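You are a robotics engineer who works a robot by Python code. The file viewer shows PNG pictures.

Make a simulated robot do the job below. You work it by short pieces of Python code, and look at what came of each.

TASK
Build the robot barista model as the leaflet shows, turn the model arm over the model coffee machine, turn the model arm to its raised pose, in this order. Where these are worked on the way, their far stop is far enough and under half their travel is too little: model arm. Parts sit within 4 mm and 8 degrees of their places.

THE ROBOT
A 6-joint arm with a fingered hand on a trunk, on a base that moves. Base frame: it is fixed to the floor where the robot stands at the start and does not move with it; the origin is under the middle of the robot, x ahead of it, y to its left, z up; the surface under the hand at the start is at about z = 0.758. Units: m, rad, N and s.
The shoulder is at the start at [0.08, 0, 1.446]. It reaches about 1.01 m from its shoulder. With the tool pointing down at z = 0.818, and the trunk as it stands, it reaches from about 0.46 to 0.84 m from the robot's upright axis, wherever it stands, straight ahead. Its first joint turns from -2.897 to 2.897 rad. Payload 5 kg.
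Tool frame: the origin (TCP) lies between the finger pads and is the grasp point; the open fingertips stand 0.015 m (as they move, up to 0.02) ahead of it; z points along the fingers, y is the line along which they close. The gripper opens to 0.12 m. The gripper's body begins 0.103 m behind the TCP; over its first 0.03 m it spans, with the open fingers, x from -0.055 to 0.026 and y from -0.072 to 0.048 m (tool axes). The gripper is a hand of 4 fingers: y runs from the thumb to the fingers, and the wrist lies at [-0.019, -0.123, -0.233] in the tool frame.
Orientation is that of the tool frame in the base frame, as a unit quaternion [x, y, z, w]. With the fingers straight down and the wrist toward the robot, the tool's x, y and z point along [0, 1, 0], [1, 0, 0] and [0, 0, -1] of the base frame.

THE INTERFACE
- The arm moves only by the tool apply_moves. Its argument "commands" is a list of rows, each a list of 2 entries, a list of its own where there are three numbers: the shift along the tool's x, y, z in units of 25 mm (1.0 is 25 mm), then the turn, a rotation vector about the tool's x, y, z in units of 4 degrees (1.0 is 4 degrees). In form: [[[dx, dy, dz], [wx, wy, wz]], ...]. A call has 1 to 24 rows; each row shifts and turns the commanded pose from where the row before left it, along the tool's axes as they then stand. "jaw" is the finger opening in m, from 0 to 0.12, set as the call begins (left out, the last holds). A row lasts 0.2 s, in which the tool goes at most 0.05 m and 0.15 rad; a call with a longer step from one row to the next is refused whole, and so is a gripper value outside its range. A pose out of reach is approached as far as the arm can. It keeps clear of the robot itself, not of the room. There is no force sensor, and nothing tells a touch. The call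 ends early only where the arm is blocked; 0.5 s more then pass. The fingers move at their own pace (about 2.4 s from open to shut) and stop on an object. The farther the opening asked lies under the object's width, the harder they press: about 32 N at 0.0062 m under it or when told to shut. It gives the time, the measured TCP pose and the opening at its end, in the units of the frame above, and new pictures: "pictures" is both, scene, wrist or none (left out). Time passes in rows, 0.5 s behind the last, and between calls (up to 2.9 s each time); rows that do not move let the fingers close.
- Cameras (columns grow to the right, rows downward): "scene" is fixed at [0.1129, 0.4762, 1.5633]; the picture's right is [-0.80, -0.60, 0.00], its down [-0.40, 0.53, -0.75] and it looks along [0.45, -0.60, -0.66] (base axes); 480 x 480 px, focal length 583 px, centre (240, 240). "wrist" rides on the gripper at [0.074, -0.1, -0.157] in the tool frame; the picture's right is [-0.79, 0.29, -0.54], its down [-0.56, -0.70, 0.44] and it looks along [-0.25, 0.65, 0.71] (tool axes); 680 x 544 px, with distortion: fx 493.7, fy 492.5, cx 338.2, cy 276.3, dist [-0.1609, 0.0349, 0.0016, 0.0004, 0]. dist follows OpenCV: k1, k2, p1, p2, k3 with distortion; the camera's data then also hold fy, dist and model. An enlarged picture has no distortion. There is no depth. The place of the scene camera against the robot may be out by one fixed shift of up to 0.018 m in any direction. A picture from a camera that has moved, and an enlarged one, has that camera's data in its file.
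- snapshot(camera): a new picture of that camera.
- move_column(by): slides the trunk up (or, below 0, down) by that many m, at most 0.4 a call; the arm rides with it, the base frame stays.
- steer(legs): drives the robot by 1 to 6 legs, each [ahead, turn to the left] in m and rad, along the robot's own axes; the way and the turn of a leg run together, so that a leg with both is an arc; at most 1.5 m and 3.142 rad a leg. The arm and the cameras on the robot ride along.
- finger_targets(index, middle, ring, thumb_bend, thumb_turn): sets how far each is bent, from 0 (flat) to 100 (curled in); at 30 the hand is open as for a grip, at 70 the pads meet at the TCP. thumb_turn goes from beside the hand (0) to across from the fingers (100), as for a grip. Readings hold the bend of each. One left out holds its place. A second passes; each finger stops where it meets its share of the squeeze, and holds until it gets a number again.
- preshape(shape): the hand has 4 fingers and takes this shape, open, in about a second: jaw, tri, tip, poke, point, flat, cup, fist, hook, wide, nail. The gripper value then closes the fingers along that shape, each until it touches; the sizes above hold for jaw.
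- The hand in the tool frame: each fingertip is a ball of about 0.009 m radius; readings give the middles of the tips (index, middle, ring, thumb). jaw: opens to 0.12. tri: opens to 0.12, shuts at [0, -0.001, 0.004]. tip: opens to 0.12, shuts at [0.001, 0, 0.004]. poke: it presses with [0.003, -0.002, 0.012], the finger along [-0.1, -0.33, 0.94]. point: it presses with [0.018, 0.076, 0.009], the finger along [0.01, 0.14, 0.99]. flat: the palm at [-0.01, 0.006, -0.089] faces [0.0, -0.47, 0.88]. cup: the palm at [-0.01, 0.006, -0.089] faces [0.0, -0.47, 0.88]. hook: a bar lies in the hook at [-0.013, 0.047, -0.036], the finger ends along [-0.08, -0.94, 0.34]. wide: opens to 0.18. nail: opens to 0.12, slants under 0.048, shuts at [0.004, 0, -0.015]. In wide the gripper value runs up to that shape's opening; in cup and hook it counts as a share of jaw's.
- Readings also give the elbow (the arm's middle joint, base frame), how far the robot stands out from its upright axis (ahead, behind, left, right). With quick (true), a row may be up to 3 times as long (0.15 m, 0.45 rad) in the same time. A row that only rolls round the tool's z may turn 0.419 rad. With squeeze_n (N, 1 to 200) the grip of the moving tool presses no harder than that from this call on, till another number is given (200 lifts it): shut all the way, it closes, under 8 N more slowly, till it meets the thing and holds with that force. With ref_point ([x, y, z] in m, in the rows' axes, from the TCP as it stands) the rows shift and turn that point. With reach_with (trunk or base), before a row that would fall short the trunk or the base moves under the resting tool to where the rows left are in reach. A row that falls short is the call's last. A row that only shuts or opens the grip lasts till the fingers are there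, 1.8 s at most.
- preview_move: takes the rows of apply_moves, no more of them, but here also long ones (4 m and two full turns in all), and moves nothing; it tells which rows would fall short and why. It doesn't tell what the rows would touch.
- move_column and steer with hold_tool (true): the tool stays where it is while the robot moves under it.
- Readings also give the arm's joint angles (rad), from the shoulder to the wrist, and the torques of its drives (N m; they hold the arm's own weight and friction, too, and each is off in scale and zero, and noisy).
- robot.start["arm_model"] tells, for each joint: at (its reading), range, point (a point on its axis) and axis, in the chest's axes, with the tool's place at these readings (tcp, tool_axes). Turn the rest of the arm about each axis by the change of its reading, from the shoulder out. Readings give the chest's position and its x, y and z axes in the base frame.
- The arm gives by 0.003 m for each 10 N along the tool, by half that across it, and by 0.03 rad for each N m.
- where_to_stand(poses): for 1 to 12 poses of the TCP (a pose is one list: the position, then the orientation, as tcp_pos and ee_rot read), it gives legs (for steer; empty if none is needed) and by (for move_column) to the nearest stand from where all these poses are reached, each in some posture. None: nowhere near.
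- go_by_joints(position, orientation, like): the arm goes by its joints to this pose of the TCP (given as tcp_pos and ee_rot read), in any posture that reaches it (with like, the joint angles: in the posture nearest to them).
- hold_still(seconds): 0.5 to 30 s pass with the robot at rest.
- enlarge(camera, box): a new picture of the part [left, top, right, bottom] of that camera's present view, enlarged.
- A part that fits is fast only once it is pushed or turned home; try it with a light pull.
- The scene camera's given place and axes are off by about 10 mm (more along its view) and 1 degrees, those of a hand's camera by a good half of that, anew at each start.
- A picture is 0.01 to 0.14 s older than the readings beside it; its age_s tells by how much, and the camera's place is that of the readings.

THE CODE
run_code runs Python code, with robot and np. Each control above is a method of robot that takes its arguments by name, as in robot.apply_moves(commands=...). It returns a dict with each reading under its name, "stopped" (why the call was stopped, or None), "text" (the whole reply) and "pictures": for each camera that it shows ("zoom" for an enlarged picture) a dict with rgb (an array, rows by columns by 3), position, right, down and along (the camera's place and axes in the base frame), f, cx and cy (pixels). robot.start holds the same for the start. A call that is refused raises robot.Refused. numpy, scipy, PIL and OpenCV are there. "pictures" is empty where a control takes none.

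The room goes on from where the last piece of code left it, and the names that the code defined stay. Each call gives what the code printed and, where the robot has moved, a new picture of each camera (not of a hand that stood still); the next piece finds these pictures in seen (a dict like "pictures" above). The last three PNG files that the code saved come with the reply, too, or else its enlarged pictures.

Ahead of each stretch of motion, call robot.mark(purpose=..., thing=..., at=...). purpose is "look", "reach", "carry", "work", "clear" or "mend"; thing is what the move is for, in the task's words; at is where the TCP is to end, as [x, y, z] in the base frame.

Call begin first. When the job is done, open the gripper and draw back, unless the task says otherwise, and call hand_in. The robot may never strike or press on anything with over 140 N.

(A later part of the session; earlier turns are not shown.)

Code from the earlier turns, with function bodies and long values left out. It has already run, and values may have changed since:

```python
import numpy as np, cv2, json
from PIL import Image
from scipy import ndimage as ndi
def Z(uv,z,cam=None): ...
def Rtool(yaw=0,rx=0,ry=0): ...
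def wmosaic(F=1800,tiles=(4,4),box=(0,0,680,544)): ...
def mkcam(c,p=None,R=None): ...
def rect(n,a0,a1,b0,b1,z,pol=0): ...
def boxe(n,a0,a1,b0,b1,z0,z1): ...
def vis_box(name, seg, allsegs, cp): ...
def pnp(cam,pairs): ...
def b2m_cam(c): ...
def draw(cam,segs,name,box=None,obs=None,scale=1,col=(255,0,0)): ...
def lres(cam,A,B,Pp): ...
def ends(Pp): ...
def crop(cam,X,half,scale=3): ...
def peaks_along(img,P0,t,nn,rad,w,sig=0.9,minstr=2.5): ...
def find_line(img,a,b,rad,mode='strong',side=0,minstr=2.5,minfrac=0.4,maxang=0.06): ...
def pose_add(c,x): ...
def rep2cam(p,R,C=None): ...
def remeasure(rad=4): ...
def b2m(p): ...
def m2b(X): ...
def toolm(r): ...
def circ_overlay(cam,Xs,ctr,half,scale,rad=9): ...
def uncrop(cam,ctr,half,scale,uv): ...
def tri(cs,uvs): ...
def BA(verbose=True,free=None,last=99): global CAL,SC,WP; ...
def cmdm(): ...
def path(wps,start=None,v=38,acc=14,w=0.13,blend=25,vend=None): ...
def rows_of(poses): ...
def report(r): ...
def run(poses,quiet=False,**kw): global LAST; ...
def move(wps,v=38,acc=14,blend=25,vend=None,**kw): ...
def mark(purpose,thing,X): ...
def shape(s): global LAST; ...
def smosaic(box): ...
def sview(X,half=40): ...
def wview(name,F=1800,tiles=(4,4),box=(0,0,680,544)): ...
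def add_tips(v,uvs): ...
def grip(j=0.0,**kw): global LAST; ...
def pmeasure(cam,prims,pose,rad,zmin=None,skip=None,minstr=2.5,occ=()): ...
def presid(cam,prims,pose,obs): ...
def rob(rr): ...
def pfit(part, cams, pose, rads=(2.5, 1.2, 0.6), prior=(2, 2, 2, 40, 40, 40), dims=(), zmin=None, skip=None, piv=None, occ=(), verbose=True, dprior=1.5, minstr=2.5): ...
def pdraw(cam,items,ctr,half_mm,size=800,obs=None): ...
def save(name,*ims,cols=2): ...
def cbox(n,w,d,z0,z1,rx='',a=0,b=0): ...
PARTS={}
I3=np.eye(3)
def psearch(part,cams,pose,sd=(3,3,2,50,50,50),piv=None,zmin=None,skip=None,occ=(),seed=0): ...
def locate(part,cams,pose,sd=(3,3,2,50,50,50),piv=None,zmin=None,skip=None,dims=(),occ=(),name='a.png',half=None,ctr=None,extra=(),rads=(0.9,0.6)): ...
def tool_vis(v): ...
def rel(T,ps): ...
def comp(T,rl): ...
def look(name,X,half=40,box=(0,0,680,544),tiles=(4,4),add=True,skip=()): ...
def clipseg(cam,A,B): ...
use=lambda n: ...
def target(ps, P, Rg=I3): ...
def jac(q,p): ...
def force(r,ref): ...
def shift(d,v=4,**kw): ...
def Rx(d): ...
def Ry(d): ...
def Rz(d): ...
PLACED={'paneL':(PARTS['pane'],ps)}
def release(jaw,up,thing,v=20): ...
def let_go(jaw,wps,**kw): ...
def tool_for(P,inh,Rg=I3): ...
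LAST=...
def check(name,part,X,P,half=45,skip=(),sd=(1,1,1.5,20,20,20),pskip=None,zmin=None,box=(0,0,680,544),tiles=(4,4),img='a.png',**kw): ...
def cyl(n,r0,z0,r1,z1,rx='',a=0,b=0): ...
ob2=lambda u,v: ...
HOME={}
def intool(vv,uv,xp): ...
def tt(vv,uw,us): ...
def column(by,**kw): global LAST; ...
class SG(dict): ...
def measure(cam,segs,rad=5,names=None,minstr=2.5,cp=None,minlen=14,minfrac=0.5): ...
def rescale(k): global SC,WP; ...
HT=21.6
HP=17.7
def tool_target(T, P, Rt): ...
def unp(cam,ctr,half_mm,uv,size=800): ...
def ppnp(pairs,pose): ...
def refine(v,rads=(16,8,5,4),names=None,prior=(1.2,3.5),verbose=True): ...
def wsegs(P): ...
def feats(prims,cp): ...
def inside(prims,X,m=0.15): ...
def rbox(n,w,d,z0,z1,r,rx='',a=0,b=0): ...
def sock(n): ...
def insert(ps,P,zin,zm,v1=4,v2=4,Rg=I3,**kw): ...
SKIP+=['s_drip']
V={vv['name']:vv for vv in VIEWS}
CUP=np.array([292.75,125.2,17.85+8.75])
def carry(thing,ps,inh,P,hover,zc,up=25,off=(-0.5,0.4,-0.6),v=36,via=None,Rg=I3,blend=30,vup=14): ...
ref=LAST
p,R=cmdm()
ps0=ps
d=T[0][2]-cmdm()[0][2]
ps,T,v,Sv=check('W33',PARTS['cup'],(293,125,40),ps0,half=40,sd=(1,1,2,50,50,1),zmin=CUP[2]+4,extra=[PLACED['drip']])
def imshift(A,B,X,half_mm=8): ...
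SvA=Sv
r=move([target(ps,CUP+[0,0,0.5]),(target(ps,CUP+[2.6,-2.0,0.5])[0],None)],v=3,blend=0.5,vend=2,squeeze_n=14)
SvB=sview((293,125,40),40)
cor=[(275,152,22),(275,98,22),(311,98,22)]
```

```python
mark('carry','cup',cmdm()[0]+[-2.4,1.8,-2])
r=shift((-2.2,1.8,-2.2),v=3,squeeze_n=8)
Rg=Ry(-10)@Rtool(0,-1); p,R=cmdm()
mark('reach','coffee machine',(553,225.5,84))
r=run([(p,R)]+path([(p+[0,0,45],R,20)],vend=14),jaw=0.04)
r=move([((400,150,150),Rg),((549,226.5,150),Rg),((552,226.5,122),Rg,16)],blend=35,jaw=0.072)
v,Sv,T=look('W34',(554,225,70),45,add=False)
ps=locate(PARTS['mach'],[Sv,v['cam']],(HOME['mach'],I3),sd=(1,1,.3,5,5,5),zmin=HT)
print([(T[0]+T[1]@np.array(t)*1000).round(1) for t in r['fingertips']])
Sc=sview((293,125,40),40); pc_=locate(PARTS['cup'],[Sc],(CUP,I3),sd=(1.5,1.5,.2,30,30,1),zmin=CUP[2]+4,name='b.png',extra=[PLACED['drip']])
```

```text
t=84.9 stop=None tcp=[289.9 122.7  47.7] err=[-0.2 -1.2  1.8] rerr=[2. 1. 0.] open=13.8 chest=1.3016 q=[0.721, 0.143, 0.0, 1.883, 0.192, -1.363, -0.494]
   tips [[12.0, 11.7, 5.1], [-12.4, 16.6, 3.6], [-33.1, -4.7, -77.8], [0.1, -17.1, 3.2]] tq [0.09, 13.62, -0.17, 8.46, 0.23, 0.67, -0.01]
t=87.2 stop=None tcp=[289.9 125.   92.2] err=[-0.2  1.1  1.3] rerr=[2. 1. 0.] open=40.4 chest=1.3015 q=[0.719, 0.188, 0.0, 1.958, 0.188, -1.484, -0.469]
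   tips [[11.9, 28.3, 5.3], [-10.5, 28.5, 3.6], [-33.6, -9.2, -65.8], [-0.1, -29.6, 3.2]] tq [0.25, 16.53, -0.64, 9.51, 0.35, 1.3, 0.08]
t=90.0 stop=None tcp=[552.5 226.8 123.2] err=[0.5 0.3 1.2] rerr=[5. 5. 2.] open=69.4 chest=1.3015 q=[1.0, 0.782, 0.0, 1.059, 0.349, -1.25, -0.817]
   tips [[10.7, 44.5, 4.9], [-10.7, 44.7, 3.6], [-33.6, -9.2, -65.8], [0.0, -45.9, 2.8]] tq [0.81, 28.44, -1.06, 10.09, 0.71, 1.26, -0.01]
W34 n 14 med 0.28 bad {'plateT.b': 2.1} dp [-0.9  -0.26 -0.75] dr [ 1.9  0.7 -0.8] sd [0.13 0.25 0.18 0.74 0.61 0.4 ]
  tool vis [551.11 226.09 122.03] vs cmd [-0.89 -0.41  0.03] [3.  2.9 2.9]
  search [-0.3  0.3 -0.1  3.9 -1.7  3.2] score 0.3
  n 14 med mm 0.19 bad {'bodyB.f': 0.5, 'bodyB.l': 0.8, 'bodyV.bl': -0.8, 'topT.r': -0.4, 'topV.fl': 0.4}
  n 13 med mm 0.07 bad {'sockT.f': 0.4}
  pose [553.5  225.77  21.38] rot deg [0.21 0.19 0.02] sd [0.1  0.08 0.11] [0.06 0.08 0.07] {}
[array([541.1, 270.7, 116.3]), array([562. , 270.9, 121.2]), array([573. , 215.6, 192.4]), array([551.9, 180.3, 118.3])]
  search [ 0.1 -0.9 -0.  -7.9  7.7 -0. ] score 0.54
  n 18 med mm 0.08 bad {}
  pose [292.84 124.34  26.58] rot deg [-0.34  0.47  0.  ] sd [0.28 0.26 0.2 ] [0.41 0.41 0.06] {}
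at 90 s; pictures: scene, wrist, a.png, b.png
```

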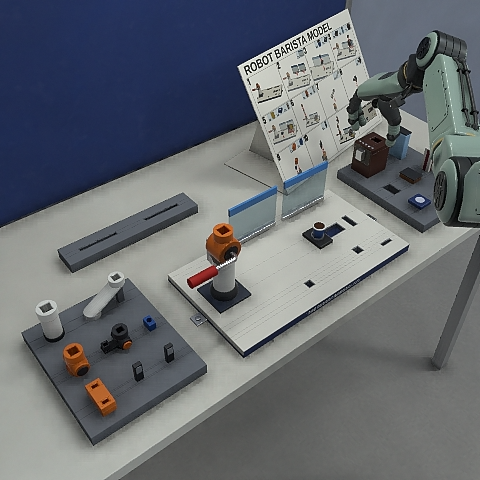

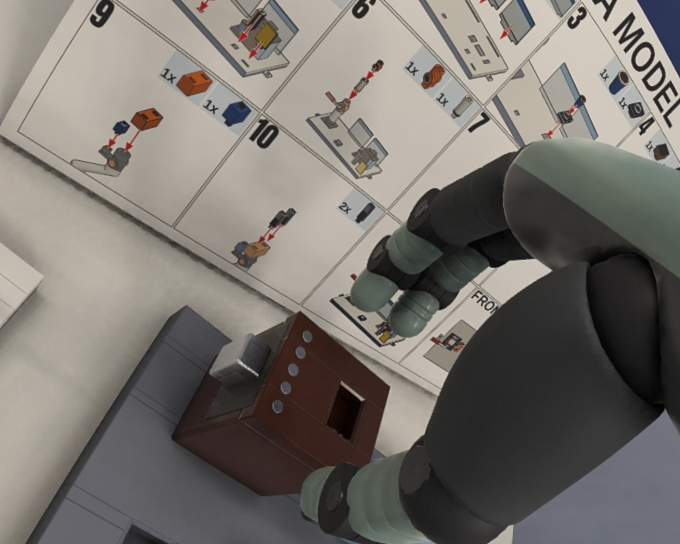

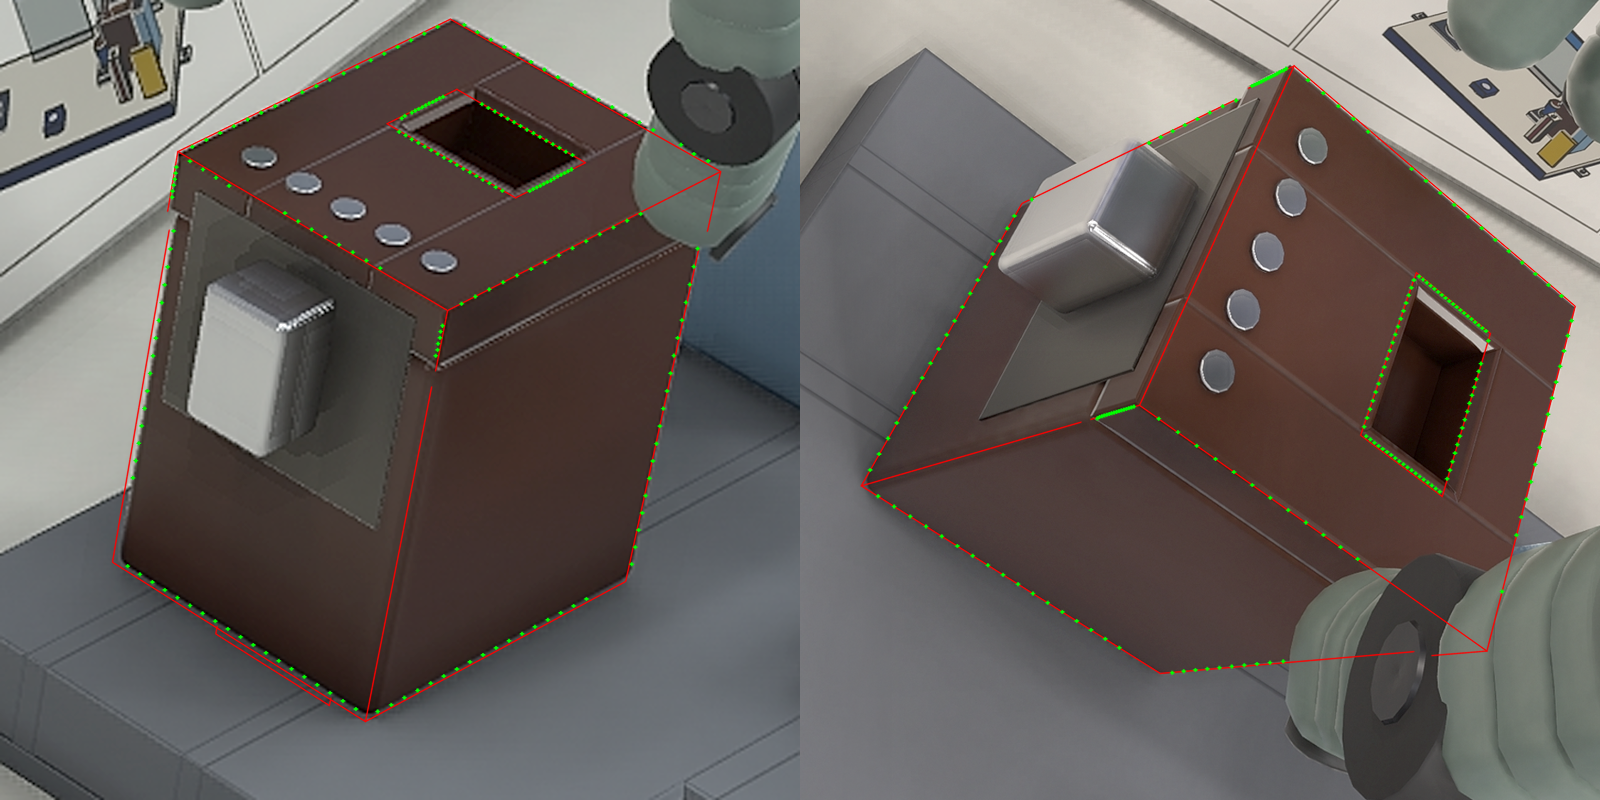

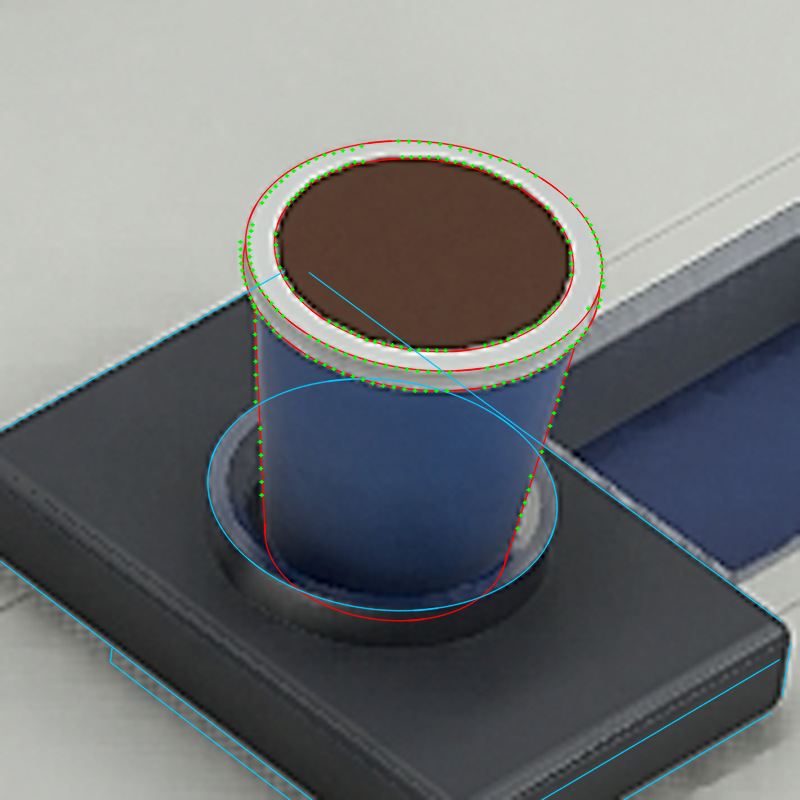

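```python
PLACED['cup']=(PARTS['cup'],pc_)
PARTS['mach']['d'].update(w=61,d=54,tw=61,td=54,h=76,h0=66,r=2.5,sa=9,sw=16.75,sd=26.75,pa=0,ph=8)
PARTS['mach']['f']=lambda D:[rbox('body',D['w'],D['d'],0,D['h0']+2,D['r'],'B|V'),cbox('top',D['tw'],D['td'],D['h0'],D['h'],'T|V'),cbox('sock',D['sw'],D['sd'],D['h']-0.1,D['h'],'T',a=D['sa']),cbox('peg',D['pw'],D['pd'],-D['ph'],0,'B|V',a=D['pa']),rbox('spout',12,16,41,61,2,'none',a=-36)]
cs=[Sv,v['cam'],V['W17']['cam']]
pp,OB=pfit(PARTS['mach'],cs,((553.7,225.3,HT),I3),rads=(1.2,0.7,0.5),prior=(1,1,.01,.1,.1,3),dims=('w','d','tw','td','h','r','sa'),zmin=HT); HOME['mach']=pp[0]
save('a.png',*[pdraw(c,[(PARTS['mach'],pp)],pp[0]+[0,0,40],62,size=640,obs=o) for c,o in zip(cs,OB)],*[pdraw(c,[(PARTS['mach'],pp)],pp[0]+[9,0,76],22,size=640) for c,o in zip(cs,OB)],cols=3)
im=v['cam'].img; cc=[im[200:900,250:1100],im[650:1250,850:1650]]
rot=lambda a:np.array(Image.fromarray(a).rotate(38,Image.BICUBIC).resize((900,760)))
save('b.png',rot(cc[0]),rot(cc[1]))
```

```text
n 14 med mm 0.19 bad {'topV.fl': 0.4, 'sockT.b': 0.6}
  n 11 med mm 0.09 bad {}
  n 11 med mm 0.06 bad {}
  pose [553.45 225.21  21.6 ] rot deg [ 0.   -0.   -0.01] sd [0.06 0.03 0.01] [0.01 0.01 0.06] {'w': (61.82, 0.32), 'd': (53.73, 0.23), 'tw': (61.3, 0.1), 'td': (54.04, 0.05), 'h': (75.94, 0.07), 'r': (2.76, 0.44), 'sa': (10.12, 0.07)}
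at 90 s; pictures: a.png, b.png
```

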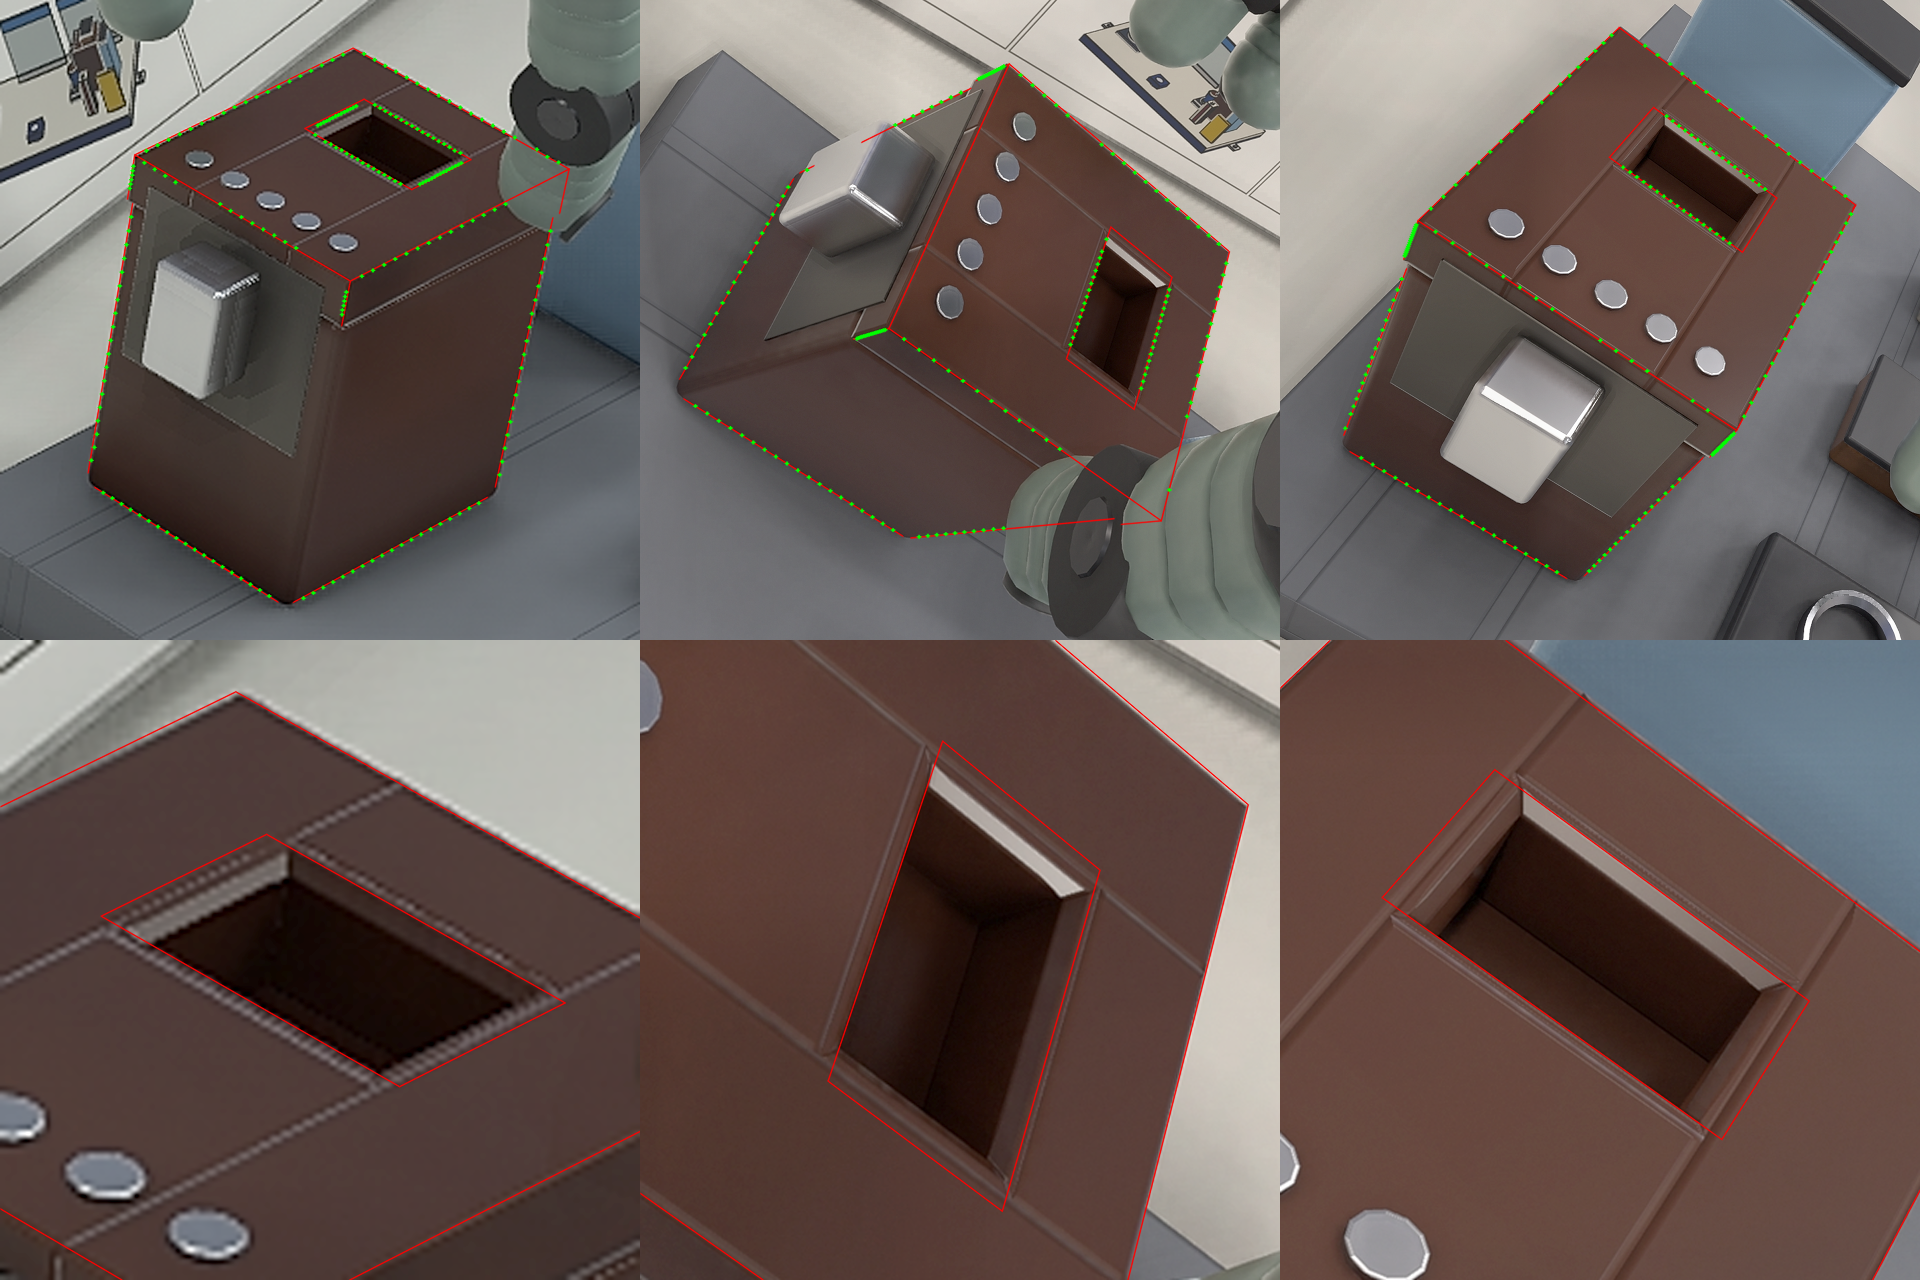

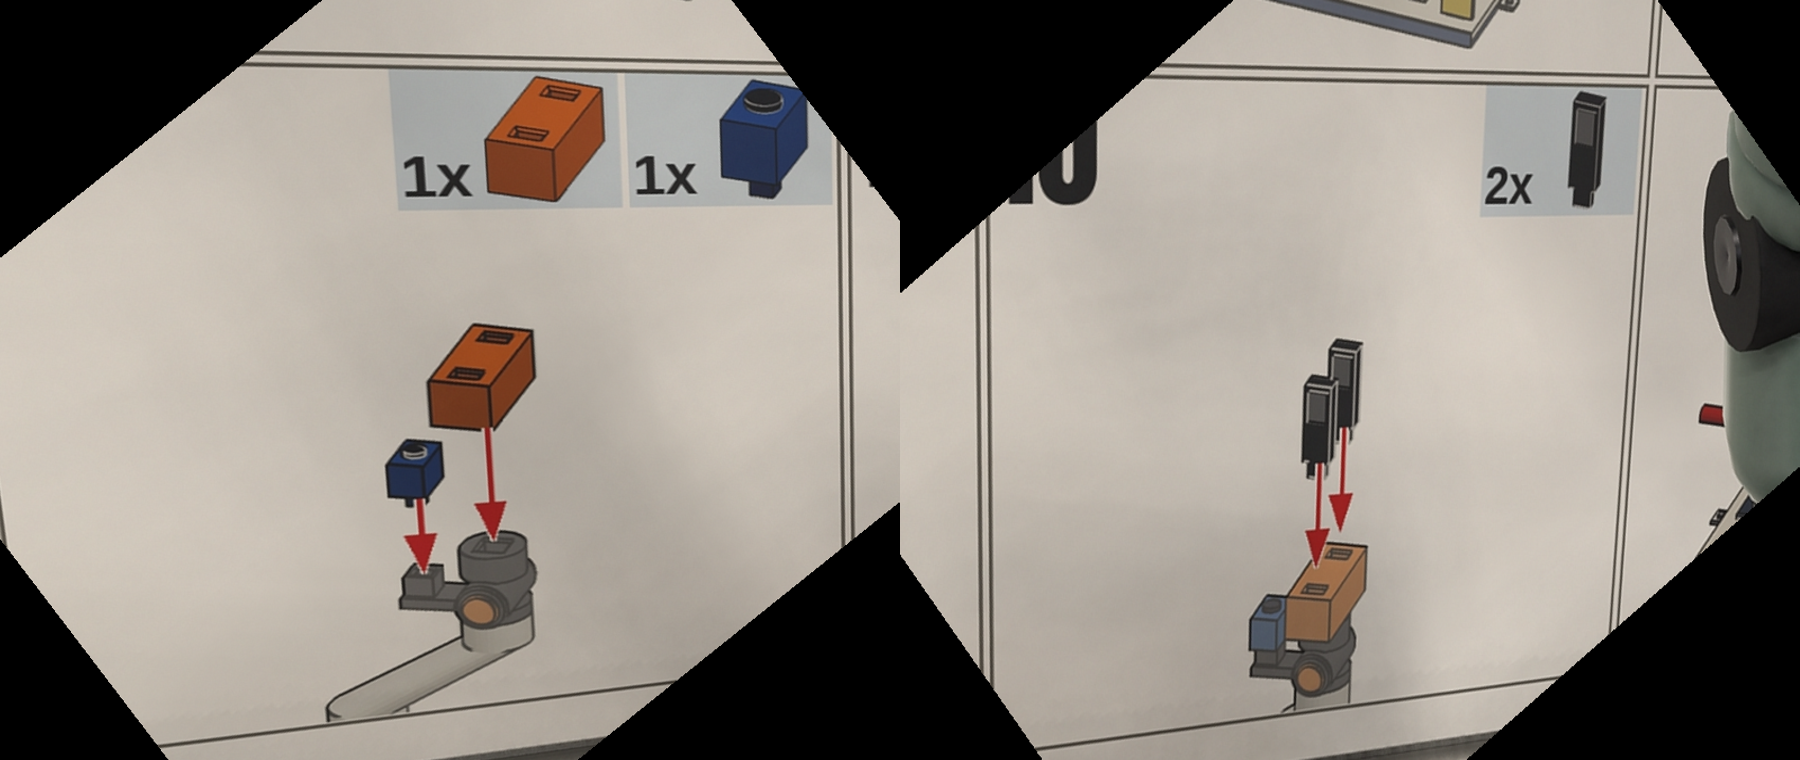

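```python
PARTS['mach']['d'].update(sw=18.75,sd=24.75,sa=10.1,pa=-3)
r=move([tool_target(T,(552.9,225.7,84),Rg)],v=14,vend=3,jaw=0.066)
r=grip(0.0,squeeze_n=22)
v=wview('W35'); refine(v); T=tool_vis(v); Sv=sview((554,225,60),45); print(T[0])
ps=locate(PARTS['mach'],[Sv,v['cam']],(HOME['mach'],I3),sd=(1,1,.5,20,20,20),zmin=HT-1,skip='sock'); INH=rel(T,ps); print(INH[0])
```

```text
t=91.3 stop=None tcp=[554.  225.1  85.5] err=[ 0.2 -1.   1.5] rerr=[ 2. -0.  7.] open=66.3 chest=1.3015 q=[1.0, 0.77, 0.0, 0.97, 0.354, -1.154, -0.857]
   tips [[10.9, 42.7, 4.7], [-11.2, 42.1, 3.8], [-33.6, -9.2, -65.8], [0.2, -43.3, 2.9]] tq [0.75, 28.25, 0.04, 10.14, 0.75, 1.28, 0.09]
t=92.8 stop=None tcp=[554.1 225.3  85.6] err=[ 0.3 -0.8  1.6] rerr=[ 2. -0.  7.] open=46.1 chest=1.3015 q=[1.0, 0.77, 0.0, 0.972, 0.354, -1.154, -0.857]
   tips [[11.7, 31.7, 5.4], [-11.6, 32.3, 4.7], [-32.7, -7.9, -72.3], [0.2, -35.1, 4.4]] tq [0.58, 28.6, -0.22, 9.97, 0.53, 1.01, 0.0]
W35 n 16 med 0.29 bad {'plateT.b': 1.8} dp [-1.71 -0.32 -1.4 ] dr [-0.8 -0.8 -1.5] sd [0.1  0.25 0.13 0.76 0.55 0.35]
[553.4007 225.4796  83.9463]
  search [ 0.1 -0.6  0.2 10.8 -7.9 -6.5] score 0.37
  n 10 med mm 0.15 bad {'topV.bl': -0.6}
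  n 8 med mm 0.1 bad {'topT.l': -0.5}
  pose [553.51 224.67  21.72] rot deg [ 0.4  -0.31 -0.28] sd [0.11 0.11 0.14] [0.08 0.09 0.09] {}
[11.0135 -1.8015 61.2239]
at 93 s; pictures: scene, wrist, a.png
```

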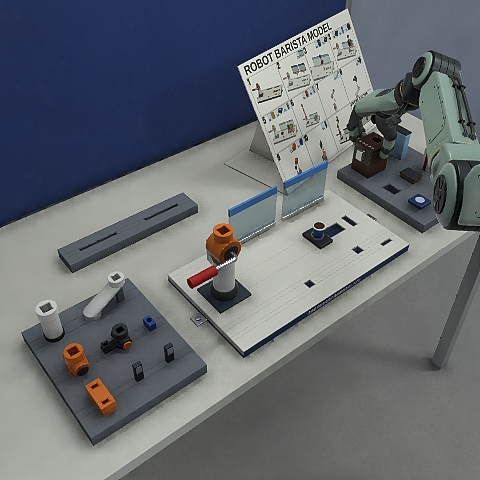

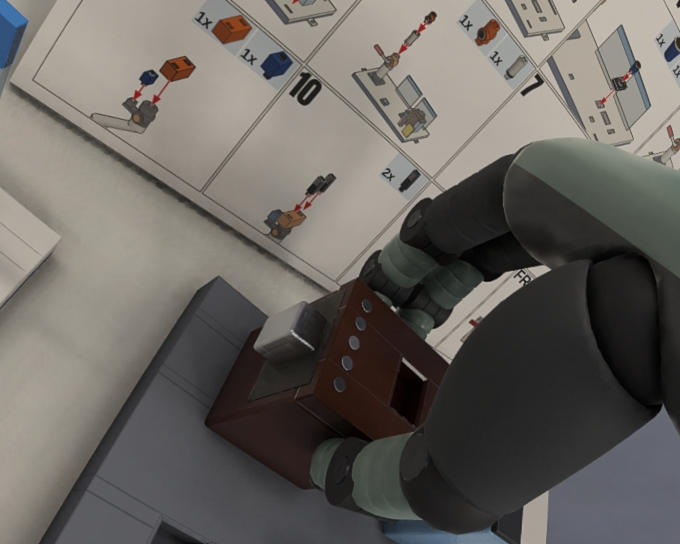

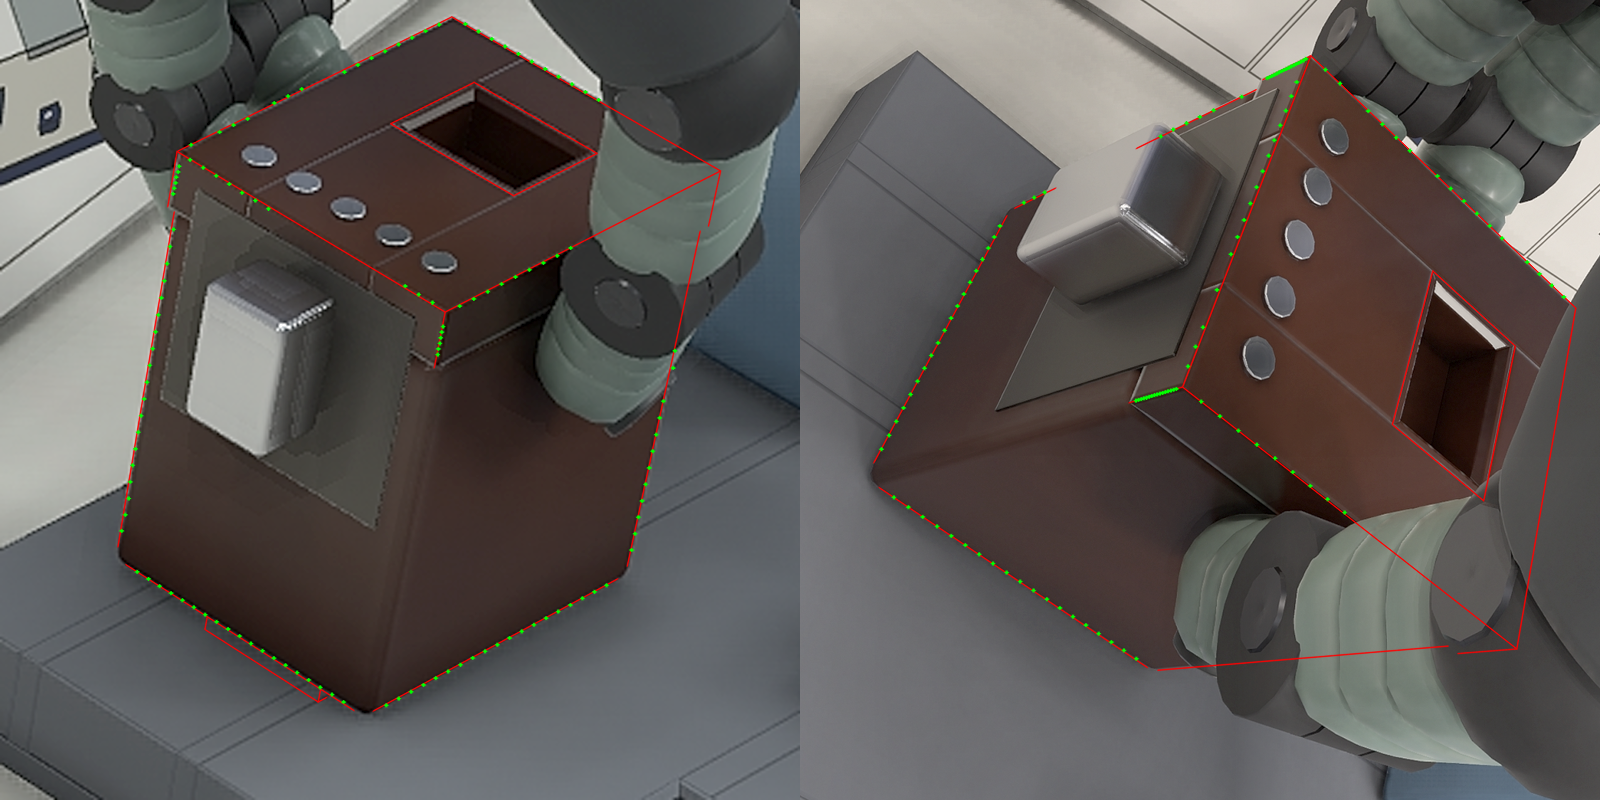

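```python
MS=sock('mach')+[3,0,0]
r=carry('coffee machine',ps,INH,MS+[1.5,0,0],16,122,up=32,via=[((470,128,122),None)],v=32)
v,Sv,T=look('W36',(343,125,60),50,add=False,skip=['s_mach'])
ps=locate(PARTS['mach'],[Sv,v['cam']],comp(T,INH),sd=(1.5,1.5,1.5,30,30,30),skip='sock|peg',piv=(0,0,60),extra=[PLACED['drip']]); INH=rel(T,ps); print(INH[0])
St=sview((552,225,22),40)
hole=dict(d=dict(w=45.5,d=29.5),f=lambda D:[cbox('h',D['w'],D['d'],-0.1,0,'T')])
save('b.png',*[pdraw(c,[(hole,(np.array([550.45,225.2,HT]),I3))],(550,225,22),45) for c in (St,v['cam'])])
```

```text
t=95.9 stop=None tcp=[343.5 126.3  95.8] err=[-0.6 -0.6  0.5] rerr=[-1. -0.  1.] open=45.9 chest=1.3015 q=[0.805, 0.257, 0.0, 1.883, 0.209, -1.496, -0.567]
   tips [[11.4, 32.3, 4.3], [-11.0, 33.0, 4.9], [-33.4, -5.9, -78.4], [-0.5, -34.3, 4.2]] tq [0.1, 18.91, -0.5, 9.82, 0.48, 1.54, 0.03]
W36 n 21 med 0.49 bad {'s_milk.r': 2.3} dp [-1.76 -0.07 -0.68] dr [ 0.8 -1.7 -2. ] sd [0.08 0.1  0.07 0.34 0.21 0.42]
  tool vis [343.12 126.55  94.91] vs cmd [-0.97 -0.3  -0.41] [-0.6 -2.6  1.9]
  search [ 0.3  0.1 -0.5  1.8 -4.   6.8] score 0.35
  n 9 med mm 0.05 bad {'topT.f': 0.4}
  n 8 med mm 0.06 bad {}
  pose [343.55 125.45  32.2 ] rot deg [ 0.06 -0.35  0.58] sd [0.1  0.12 0.17] [0.07 0.07 0.08] {}
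[10.6117 -1.6259 61.7963]
at 96 s; pictures: scene, wrist, a.png, b.png
```

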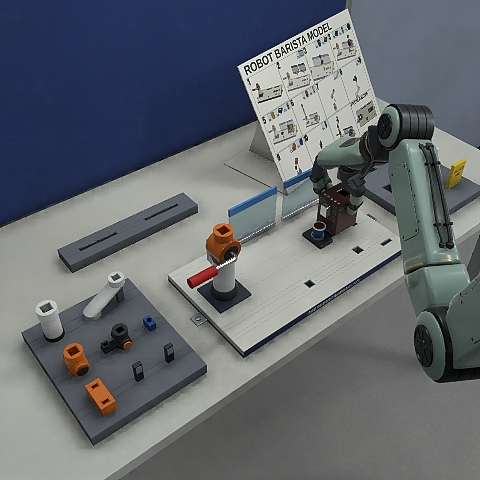

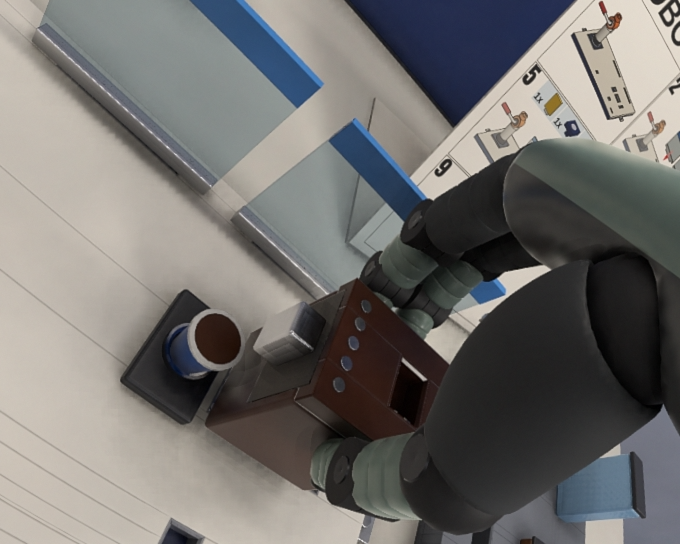

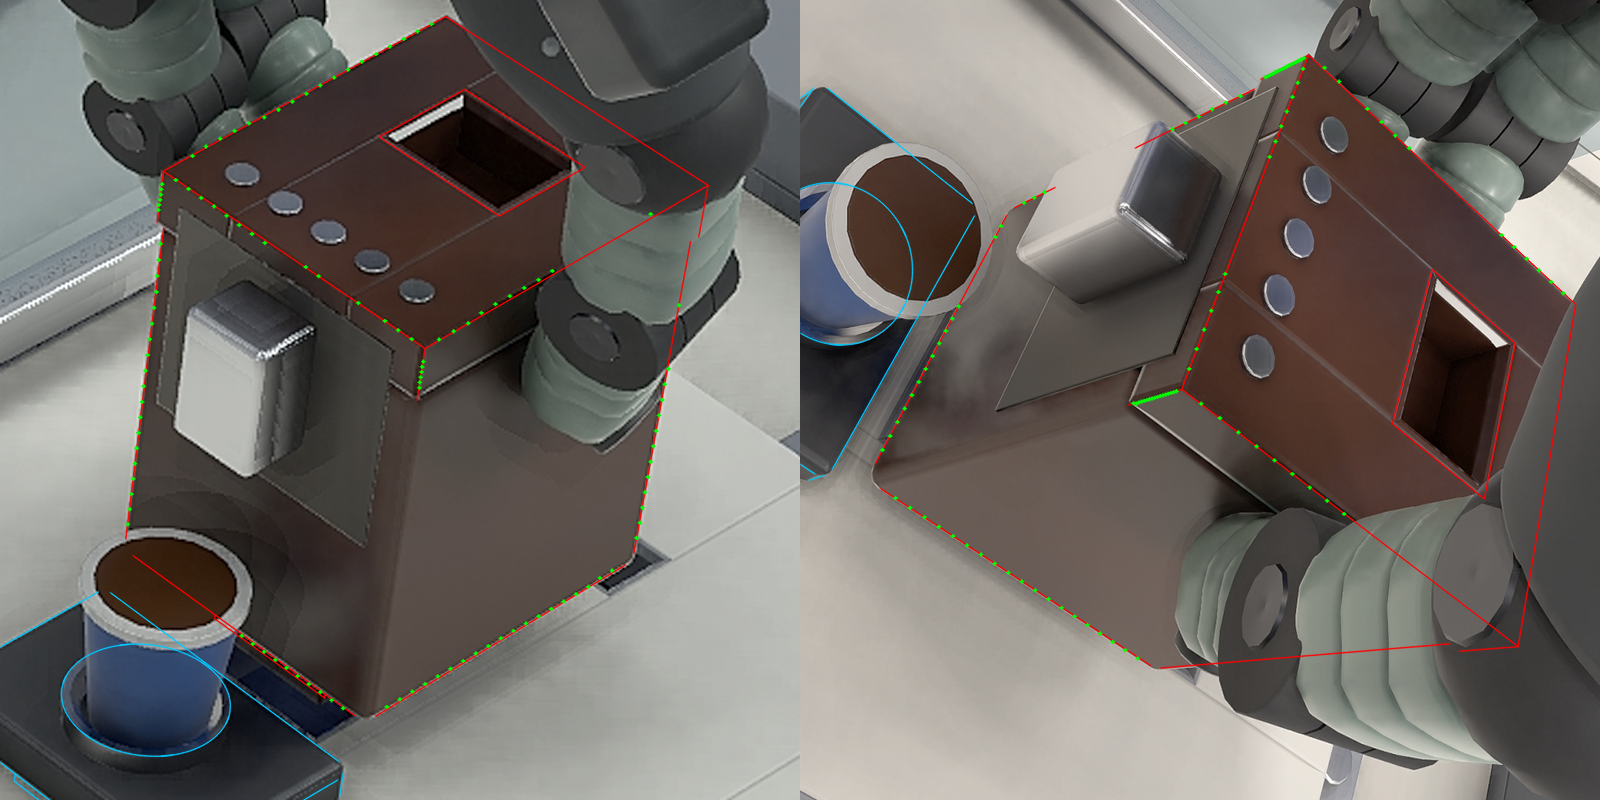

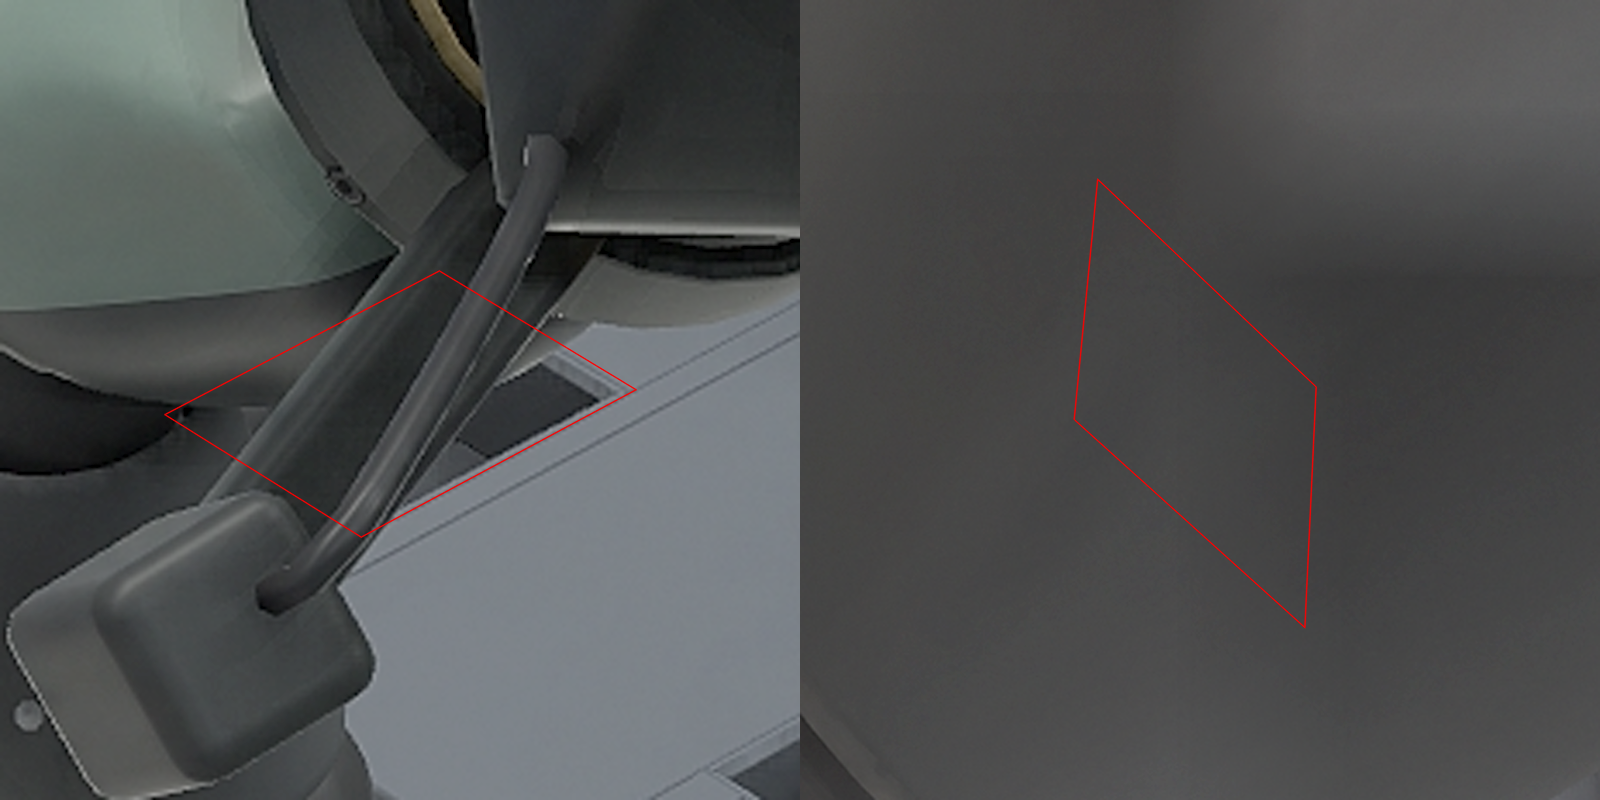

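```python
Sd=sview((540,180,22),40)
def prof_plot(cam,A,B,n=200):
    X=np.array(A)+np.linspace(0,1,n)[:,None]*(np.array(B,float)-A); uv=cam.proj(X)
    return X,ndi.map_coordinates(cam.img.mean(2),[uv[:,1]-.5,uv[:,0]-.5],order=1)
def ortho(cam,a0,a1,b0,b1,z,s=14,grid=2):
    aa,bb=np.meshgrid(np.arange(a0,a1,1/s),np.arange(b1,b0,-1/s)); uv=cam.proj(np.stack([aa,bb,np.full_like(aa,z)],-1)).astype(np.float32)-.5
    im=cv2.remap(cam.img,uv[...,0],uv[...,1],cv2.INTER_CUBIC); im=(255*(im/255.)**0.75).astype(np.uint8)
    for a in range(int(np.ceil(a0/grid))*grid,int(a1),grid):
        x=int(round((a-a0)*s)); big=a%10==0; cv2.line(im,(x,0),(x,18 if big else 8),(255,255,0),1)
        if big: cv2.putText(im,str(a),(x+2,32),0,0.5,(255,255,0),1)
    for b in range(int(np.ceil(b0/grid))*grid,int(b1),grid):
        y=int(round((b1-b)*s)); big=b%10==0; cv2.line(im,(0,y),(18 if big else 8,y),(255,255,0),1)
        if big: cv2.putText(im,str(b),(20,y+4),0,0.5,(255,255,0),1)
    return im
save('a.png',ortho(St,530,580,200,250,HT,16),ortho(Sd,515,565,115,165,HT,16))
```

```text
at 96 s; pictures: a.png
```

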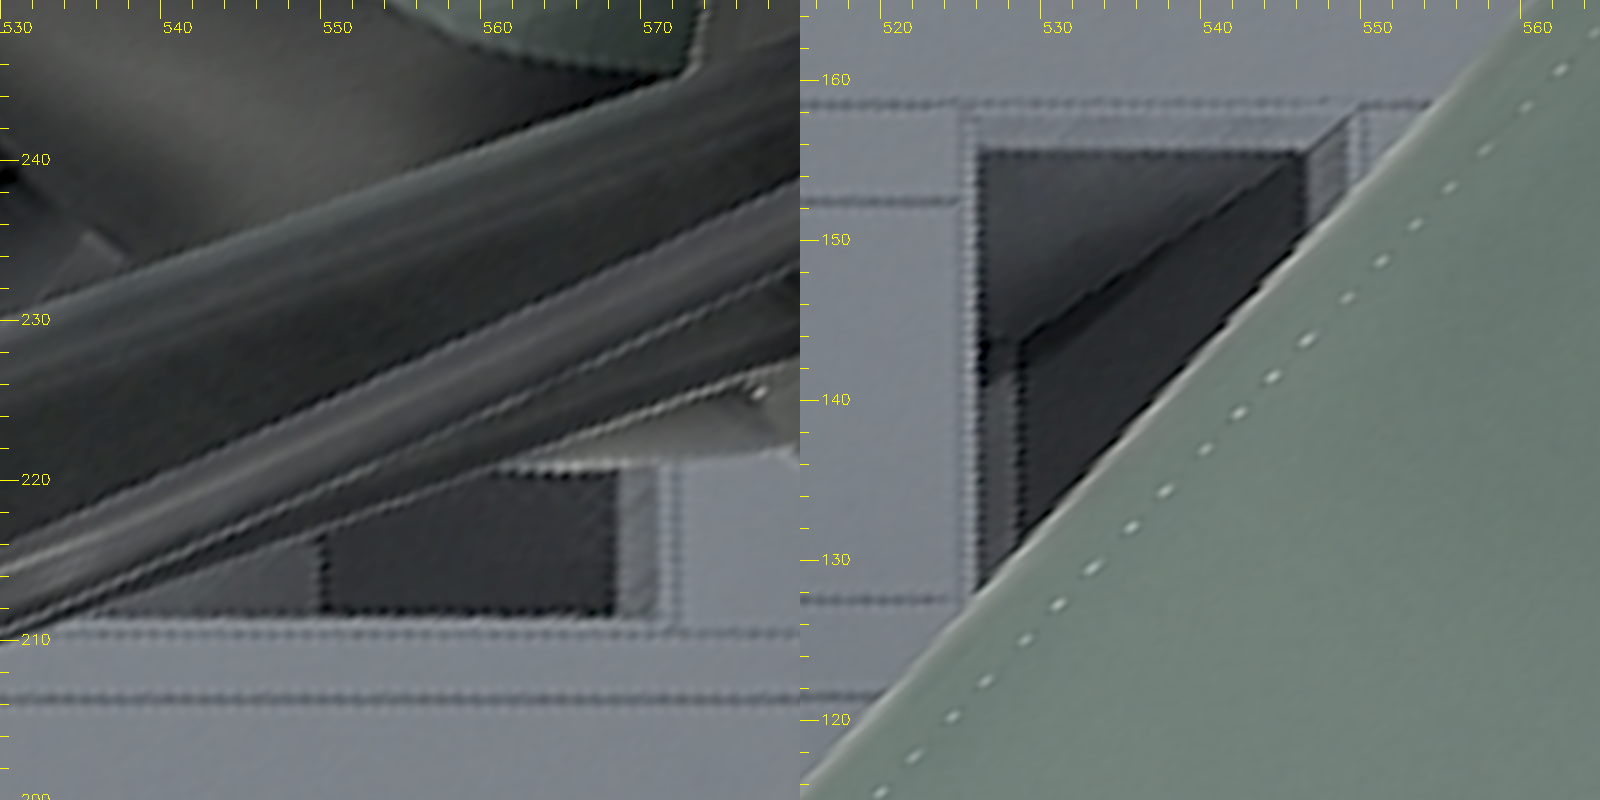

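```python
PARTS['mach']['d']['pa']=-3.9; MS=sock('mach')+[3.9,0,0]; ref=LAST; SKIP+=['s_mach']
mark('work','coffee machine',target(ps,MS)[0])
r=insert(ps,MS,-9,12); print(force(r,ref))
ps,T,v,Sv=check('W37',PARTS['mach'],(343,125,55),(MS+[0,0,0.5],I3),half=50,sd=(1,1,2,20,20,20),zmin=HP,pskip='sock|peg',extra=[PLACED['drip']]); print(rel(T,ps)[0])
```

```text
t=97.4 stop=None tcp=[344.5 125.7  80.6] err=[-0.3 -1.   8.8] rerr=[10. -3. -0.] open=46.2 chest=1.3009 q=[0.806, 0.237, 0.0, 1.854, 0.211, -1.442, -0.565]
   tips [[11.4, 32.3, 4.3], [-11.0, 33.0, 4.9], [-33.4, -5.9, -78.4], [0.1, -33.1, 3.6]] tq [1.13, 10.75, -0.35, 4.01, -0.77, 0.25, -0.04]
[-2.7423 -0.4715 14.3788]
W37 n 18 med 0.34 bad {'s_milk.r': 2.2} dp [-1.95  0.39 -0.6 ] dr [ 1.1  0.5 -0.2] sd [0.07 0.09 0.07 0.32 0.16 0.42]
  tool vis [343.89 126.35  79.65] vs cmd [-0.82 -0.31  7.83] [ 7.7 -5.  -0.1]
  search [ 0.1 -0.  -0.3  4.3 -6.4 -4.7] score 0.34
  n 8 med mm 0.05 bad {}
  n 8 med mm 0.05 bad {'topT.l': -0.7}
  pose [343.65 125.26  17.75] rot deg [ 0.18  0.01 -0.13] sd [0.11 0.11 0.19] [0.07 0.09 0.09] {}
[10.8915 -2.0639 60.906 ]
at 97 s; pictures: scene, wrist, a.png
```

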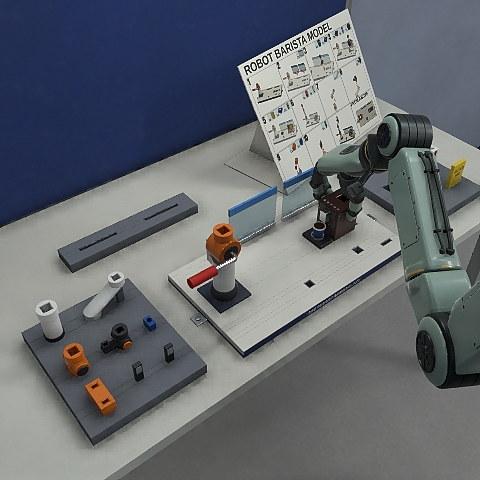

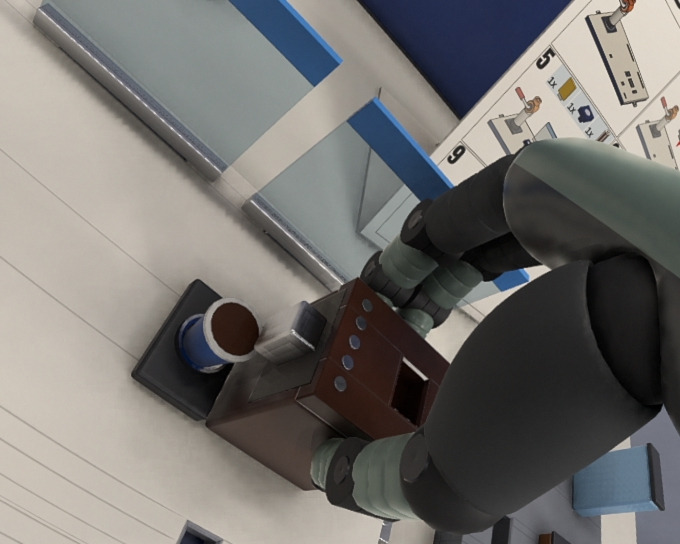

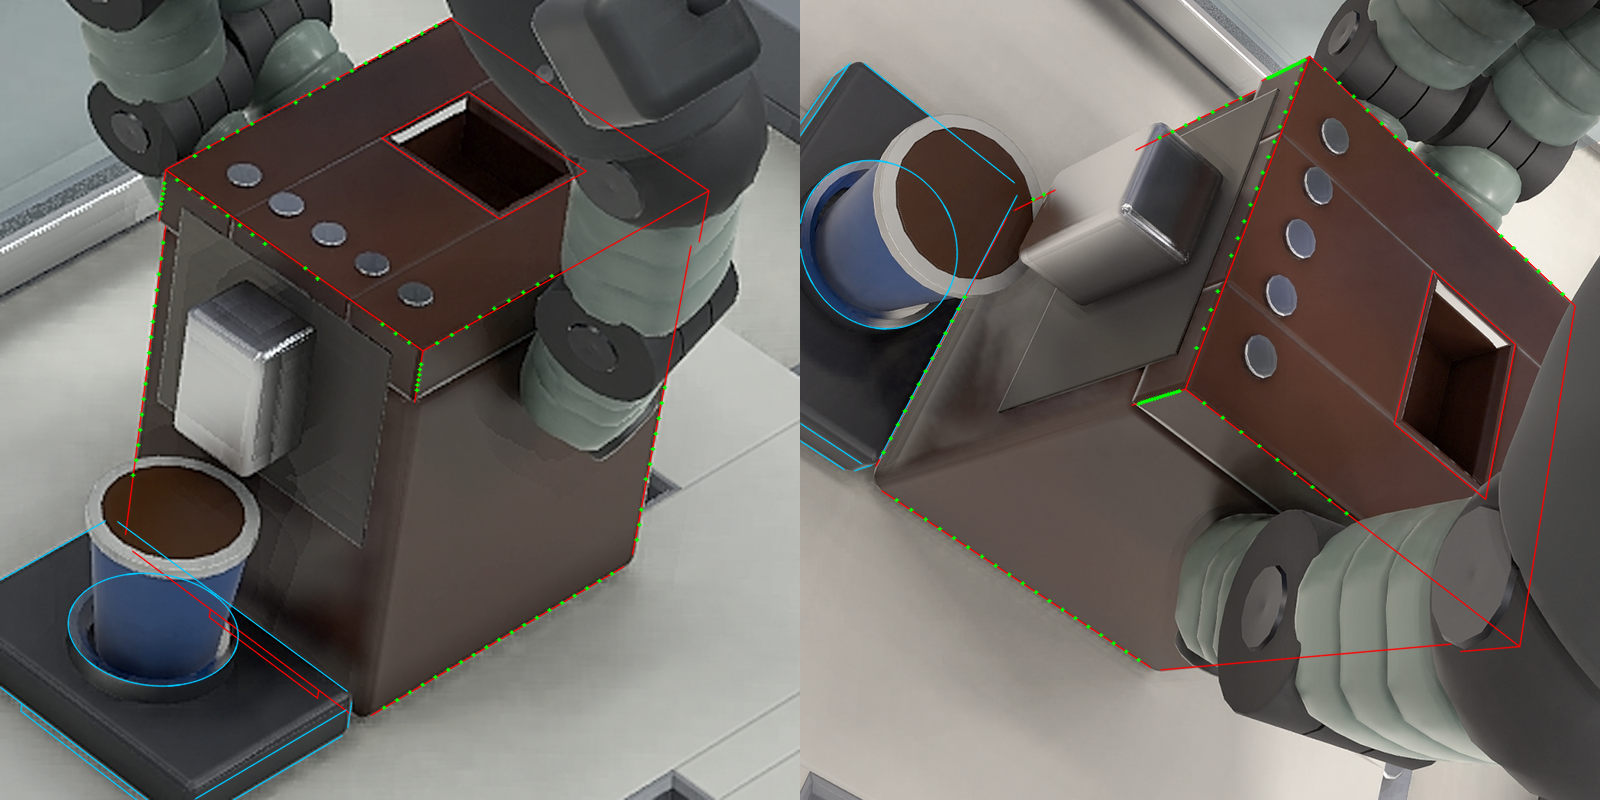

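```python
def pull(T,Sv0,X,pts,extra=3.3,half=40,up=(0,0,1)):
    d=T[0][2]-cmdm()[0][2]; r=shift(np.array(up)*(d+extra),v=6); print('  force',force(r,ref).round(1))
    S2=sview(X,half); print('  image shift mm',imshift(Sv0,S2,pts)); return S2
S2=pull(T,Sv,(343,125,55),[(313,98,93),(313,152,93),(343,98,18),(303,125,70)],extra=3.5,half=50)
```

```text
t=98.0 stop=None tcp=[344.2 126.7  81.8] err=[-0.5 -0.  -1.4] rerr=[ 1. -1.  0.] open=46.0 chest=1.3015 q=[0.806, 0.243, 0.0, 1.861, 0.209, -1.459, -0.562]
   tips [[11.4, 32.3, 4.3], [-11.0, 33.0, 4.9], [-33.4, -5.9, -78.4], [0.0, -34.1, 4.2]] tq [0.76, 20.89, -0.45, 12.7, 0.43, 1.96, 0.14]
  force [-0.2  2.  -6.5]
  image shift mm [([-0.02, -0.03], 0.994), ([0.05, -0.16], 0.996), ([-0.01, -0.01], 1.0), ([-0.02, 0.01], 1.0)]
at 98 s; pictures: scene, wrist, 878_zoom.png, 879_zoom.png, 880_zoom.png
```

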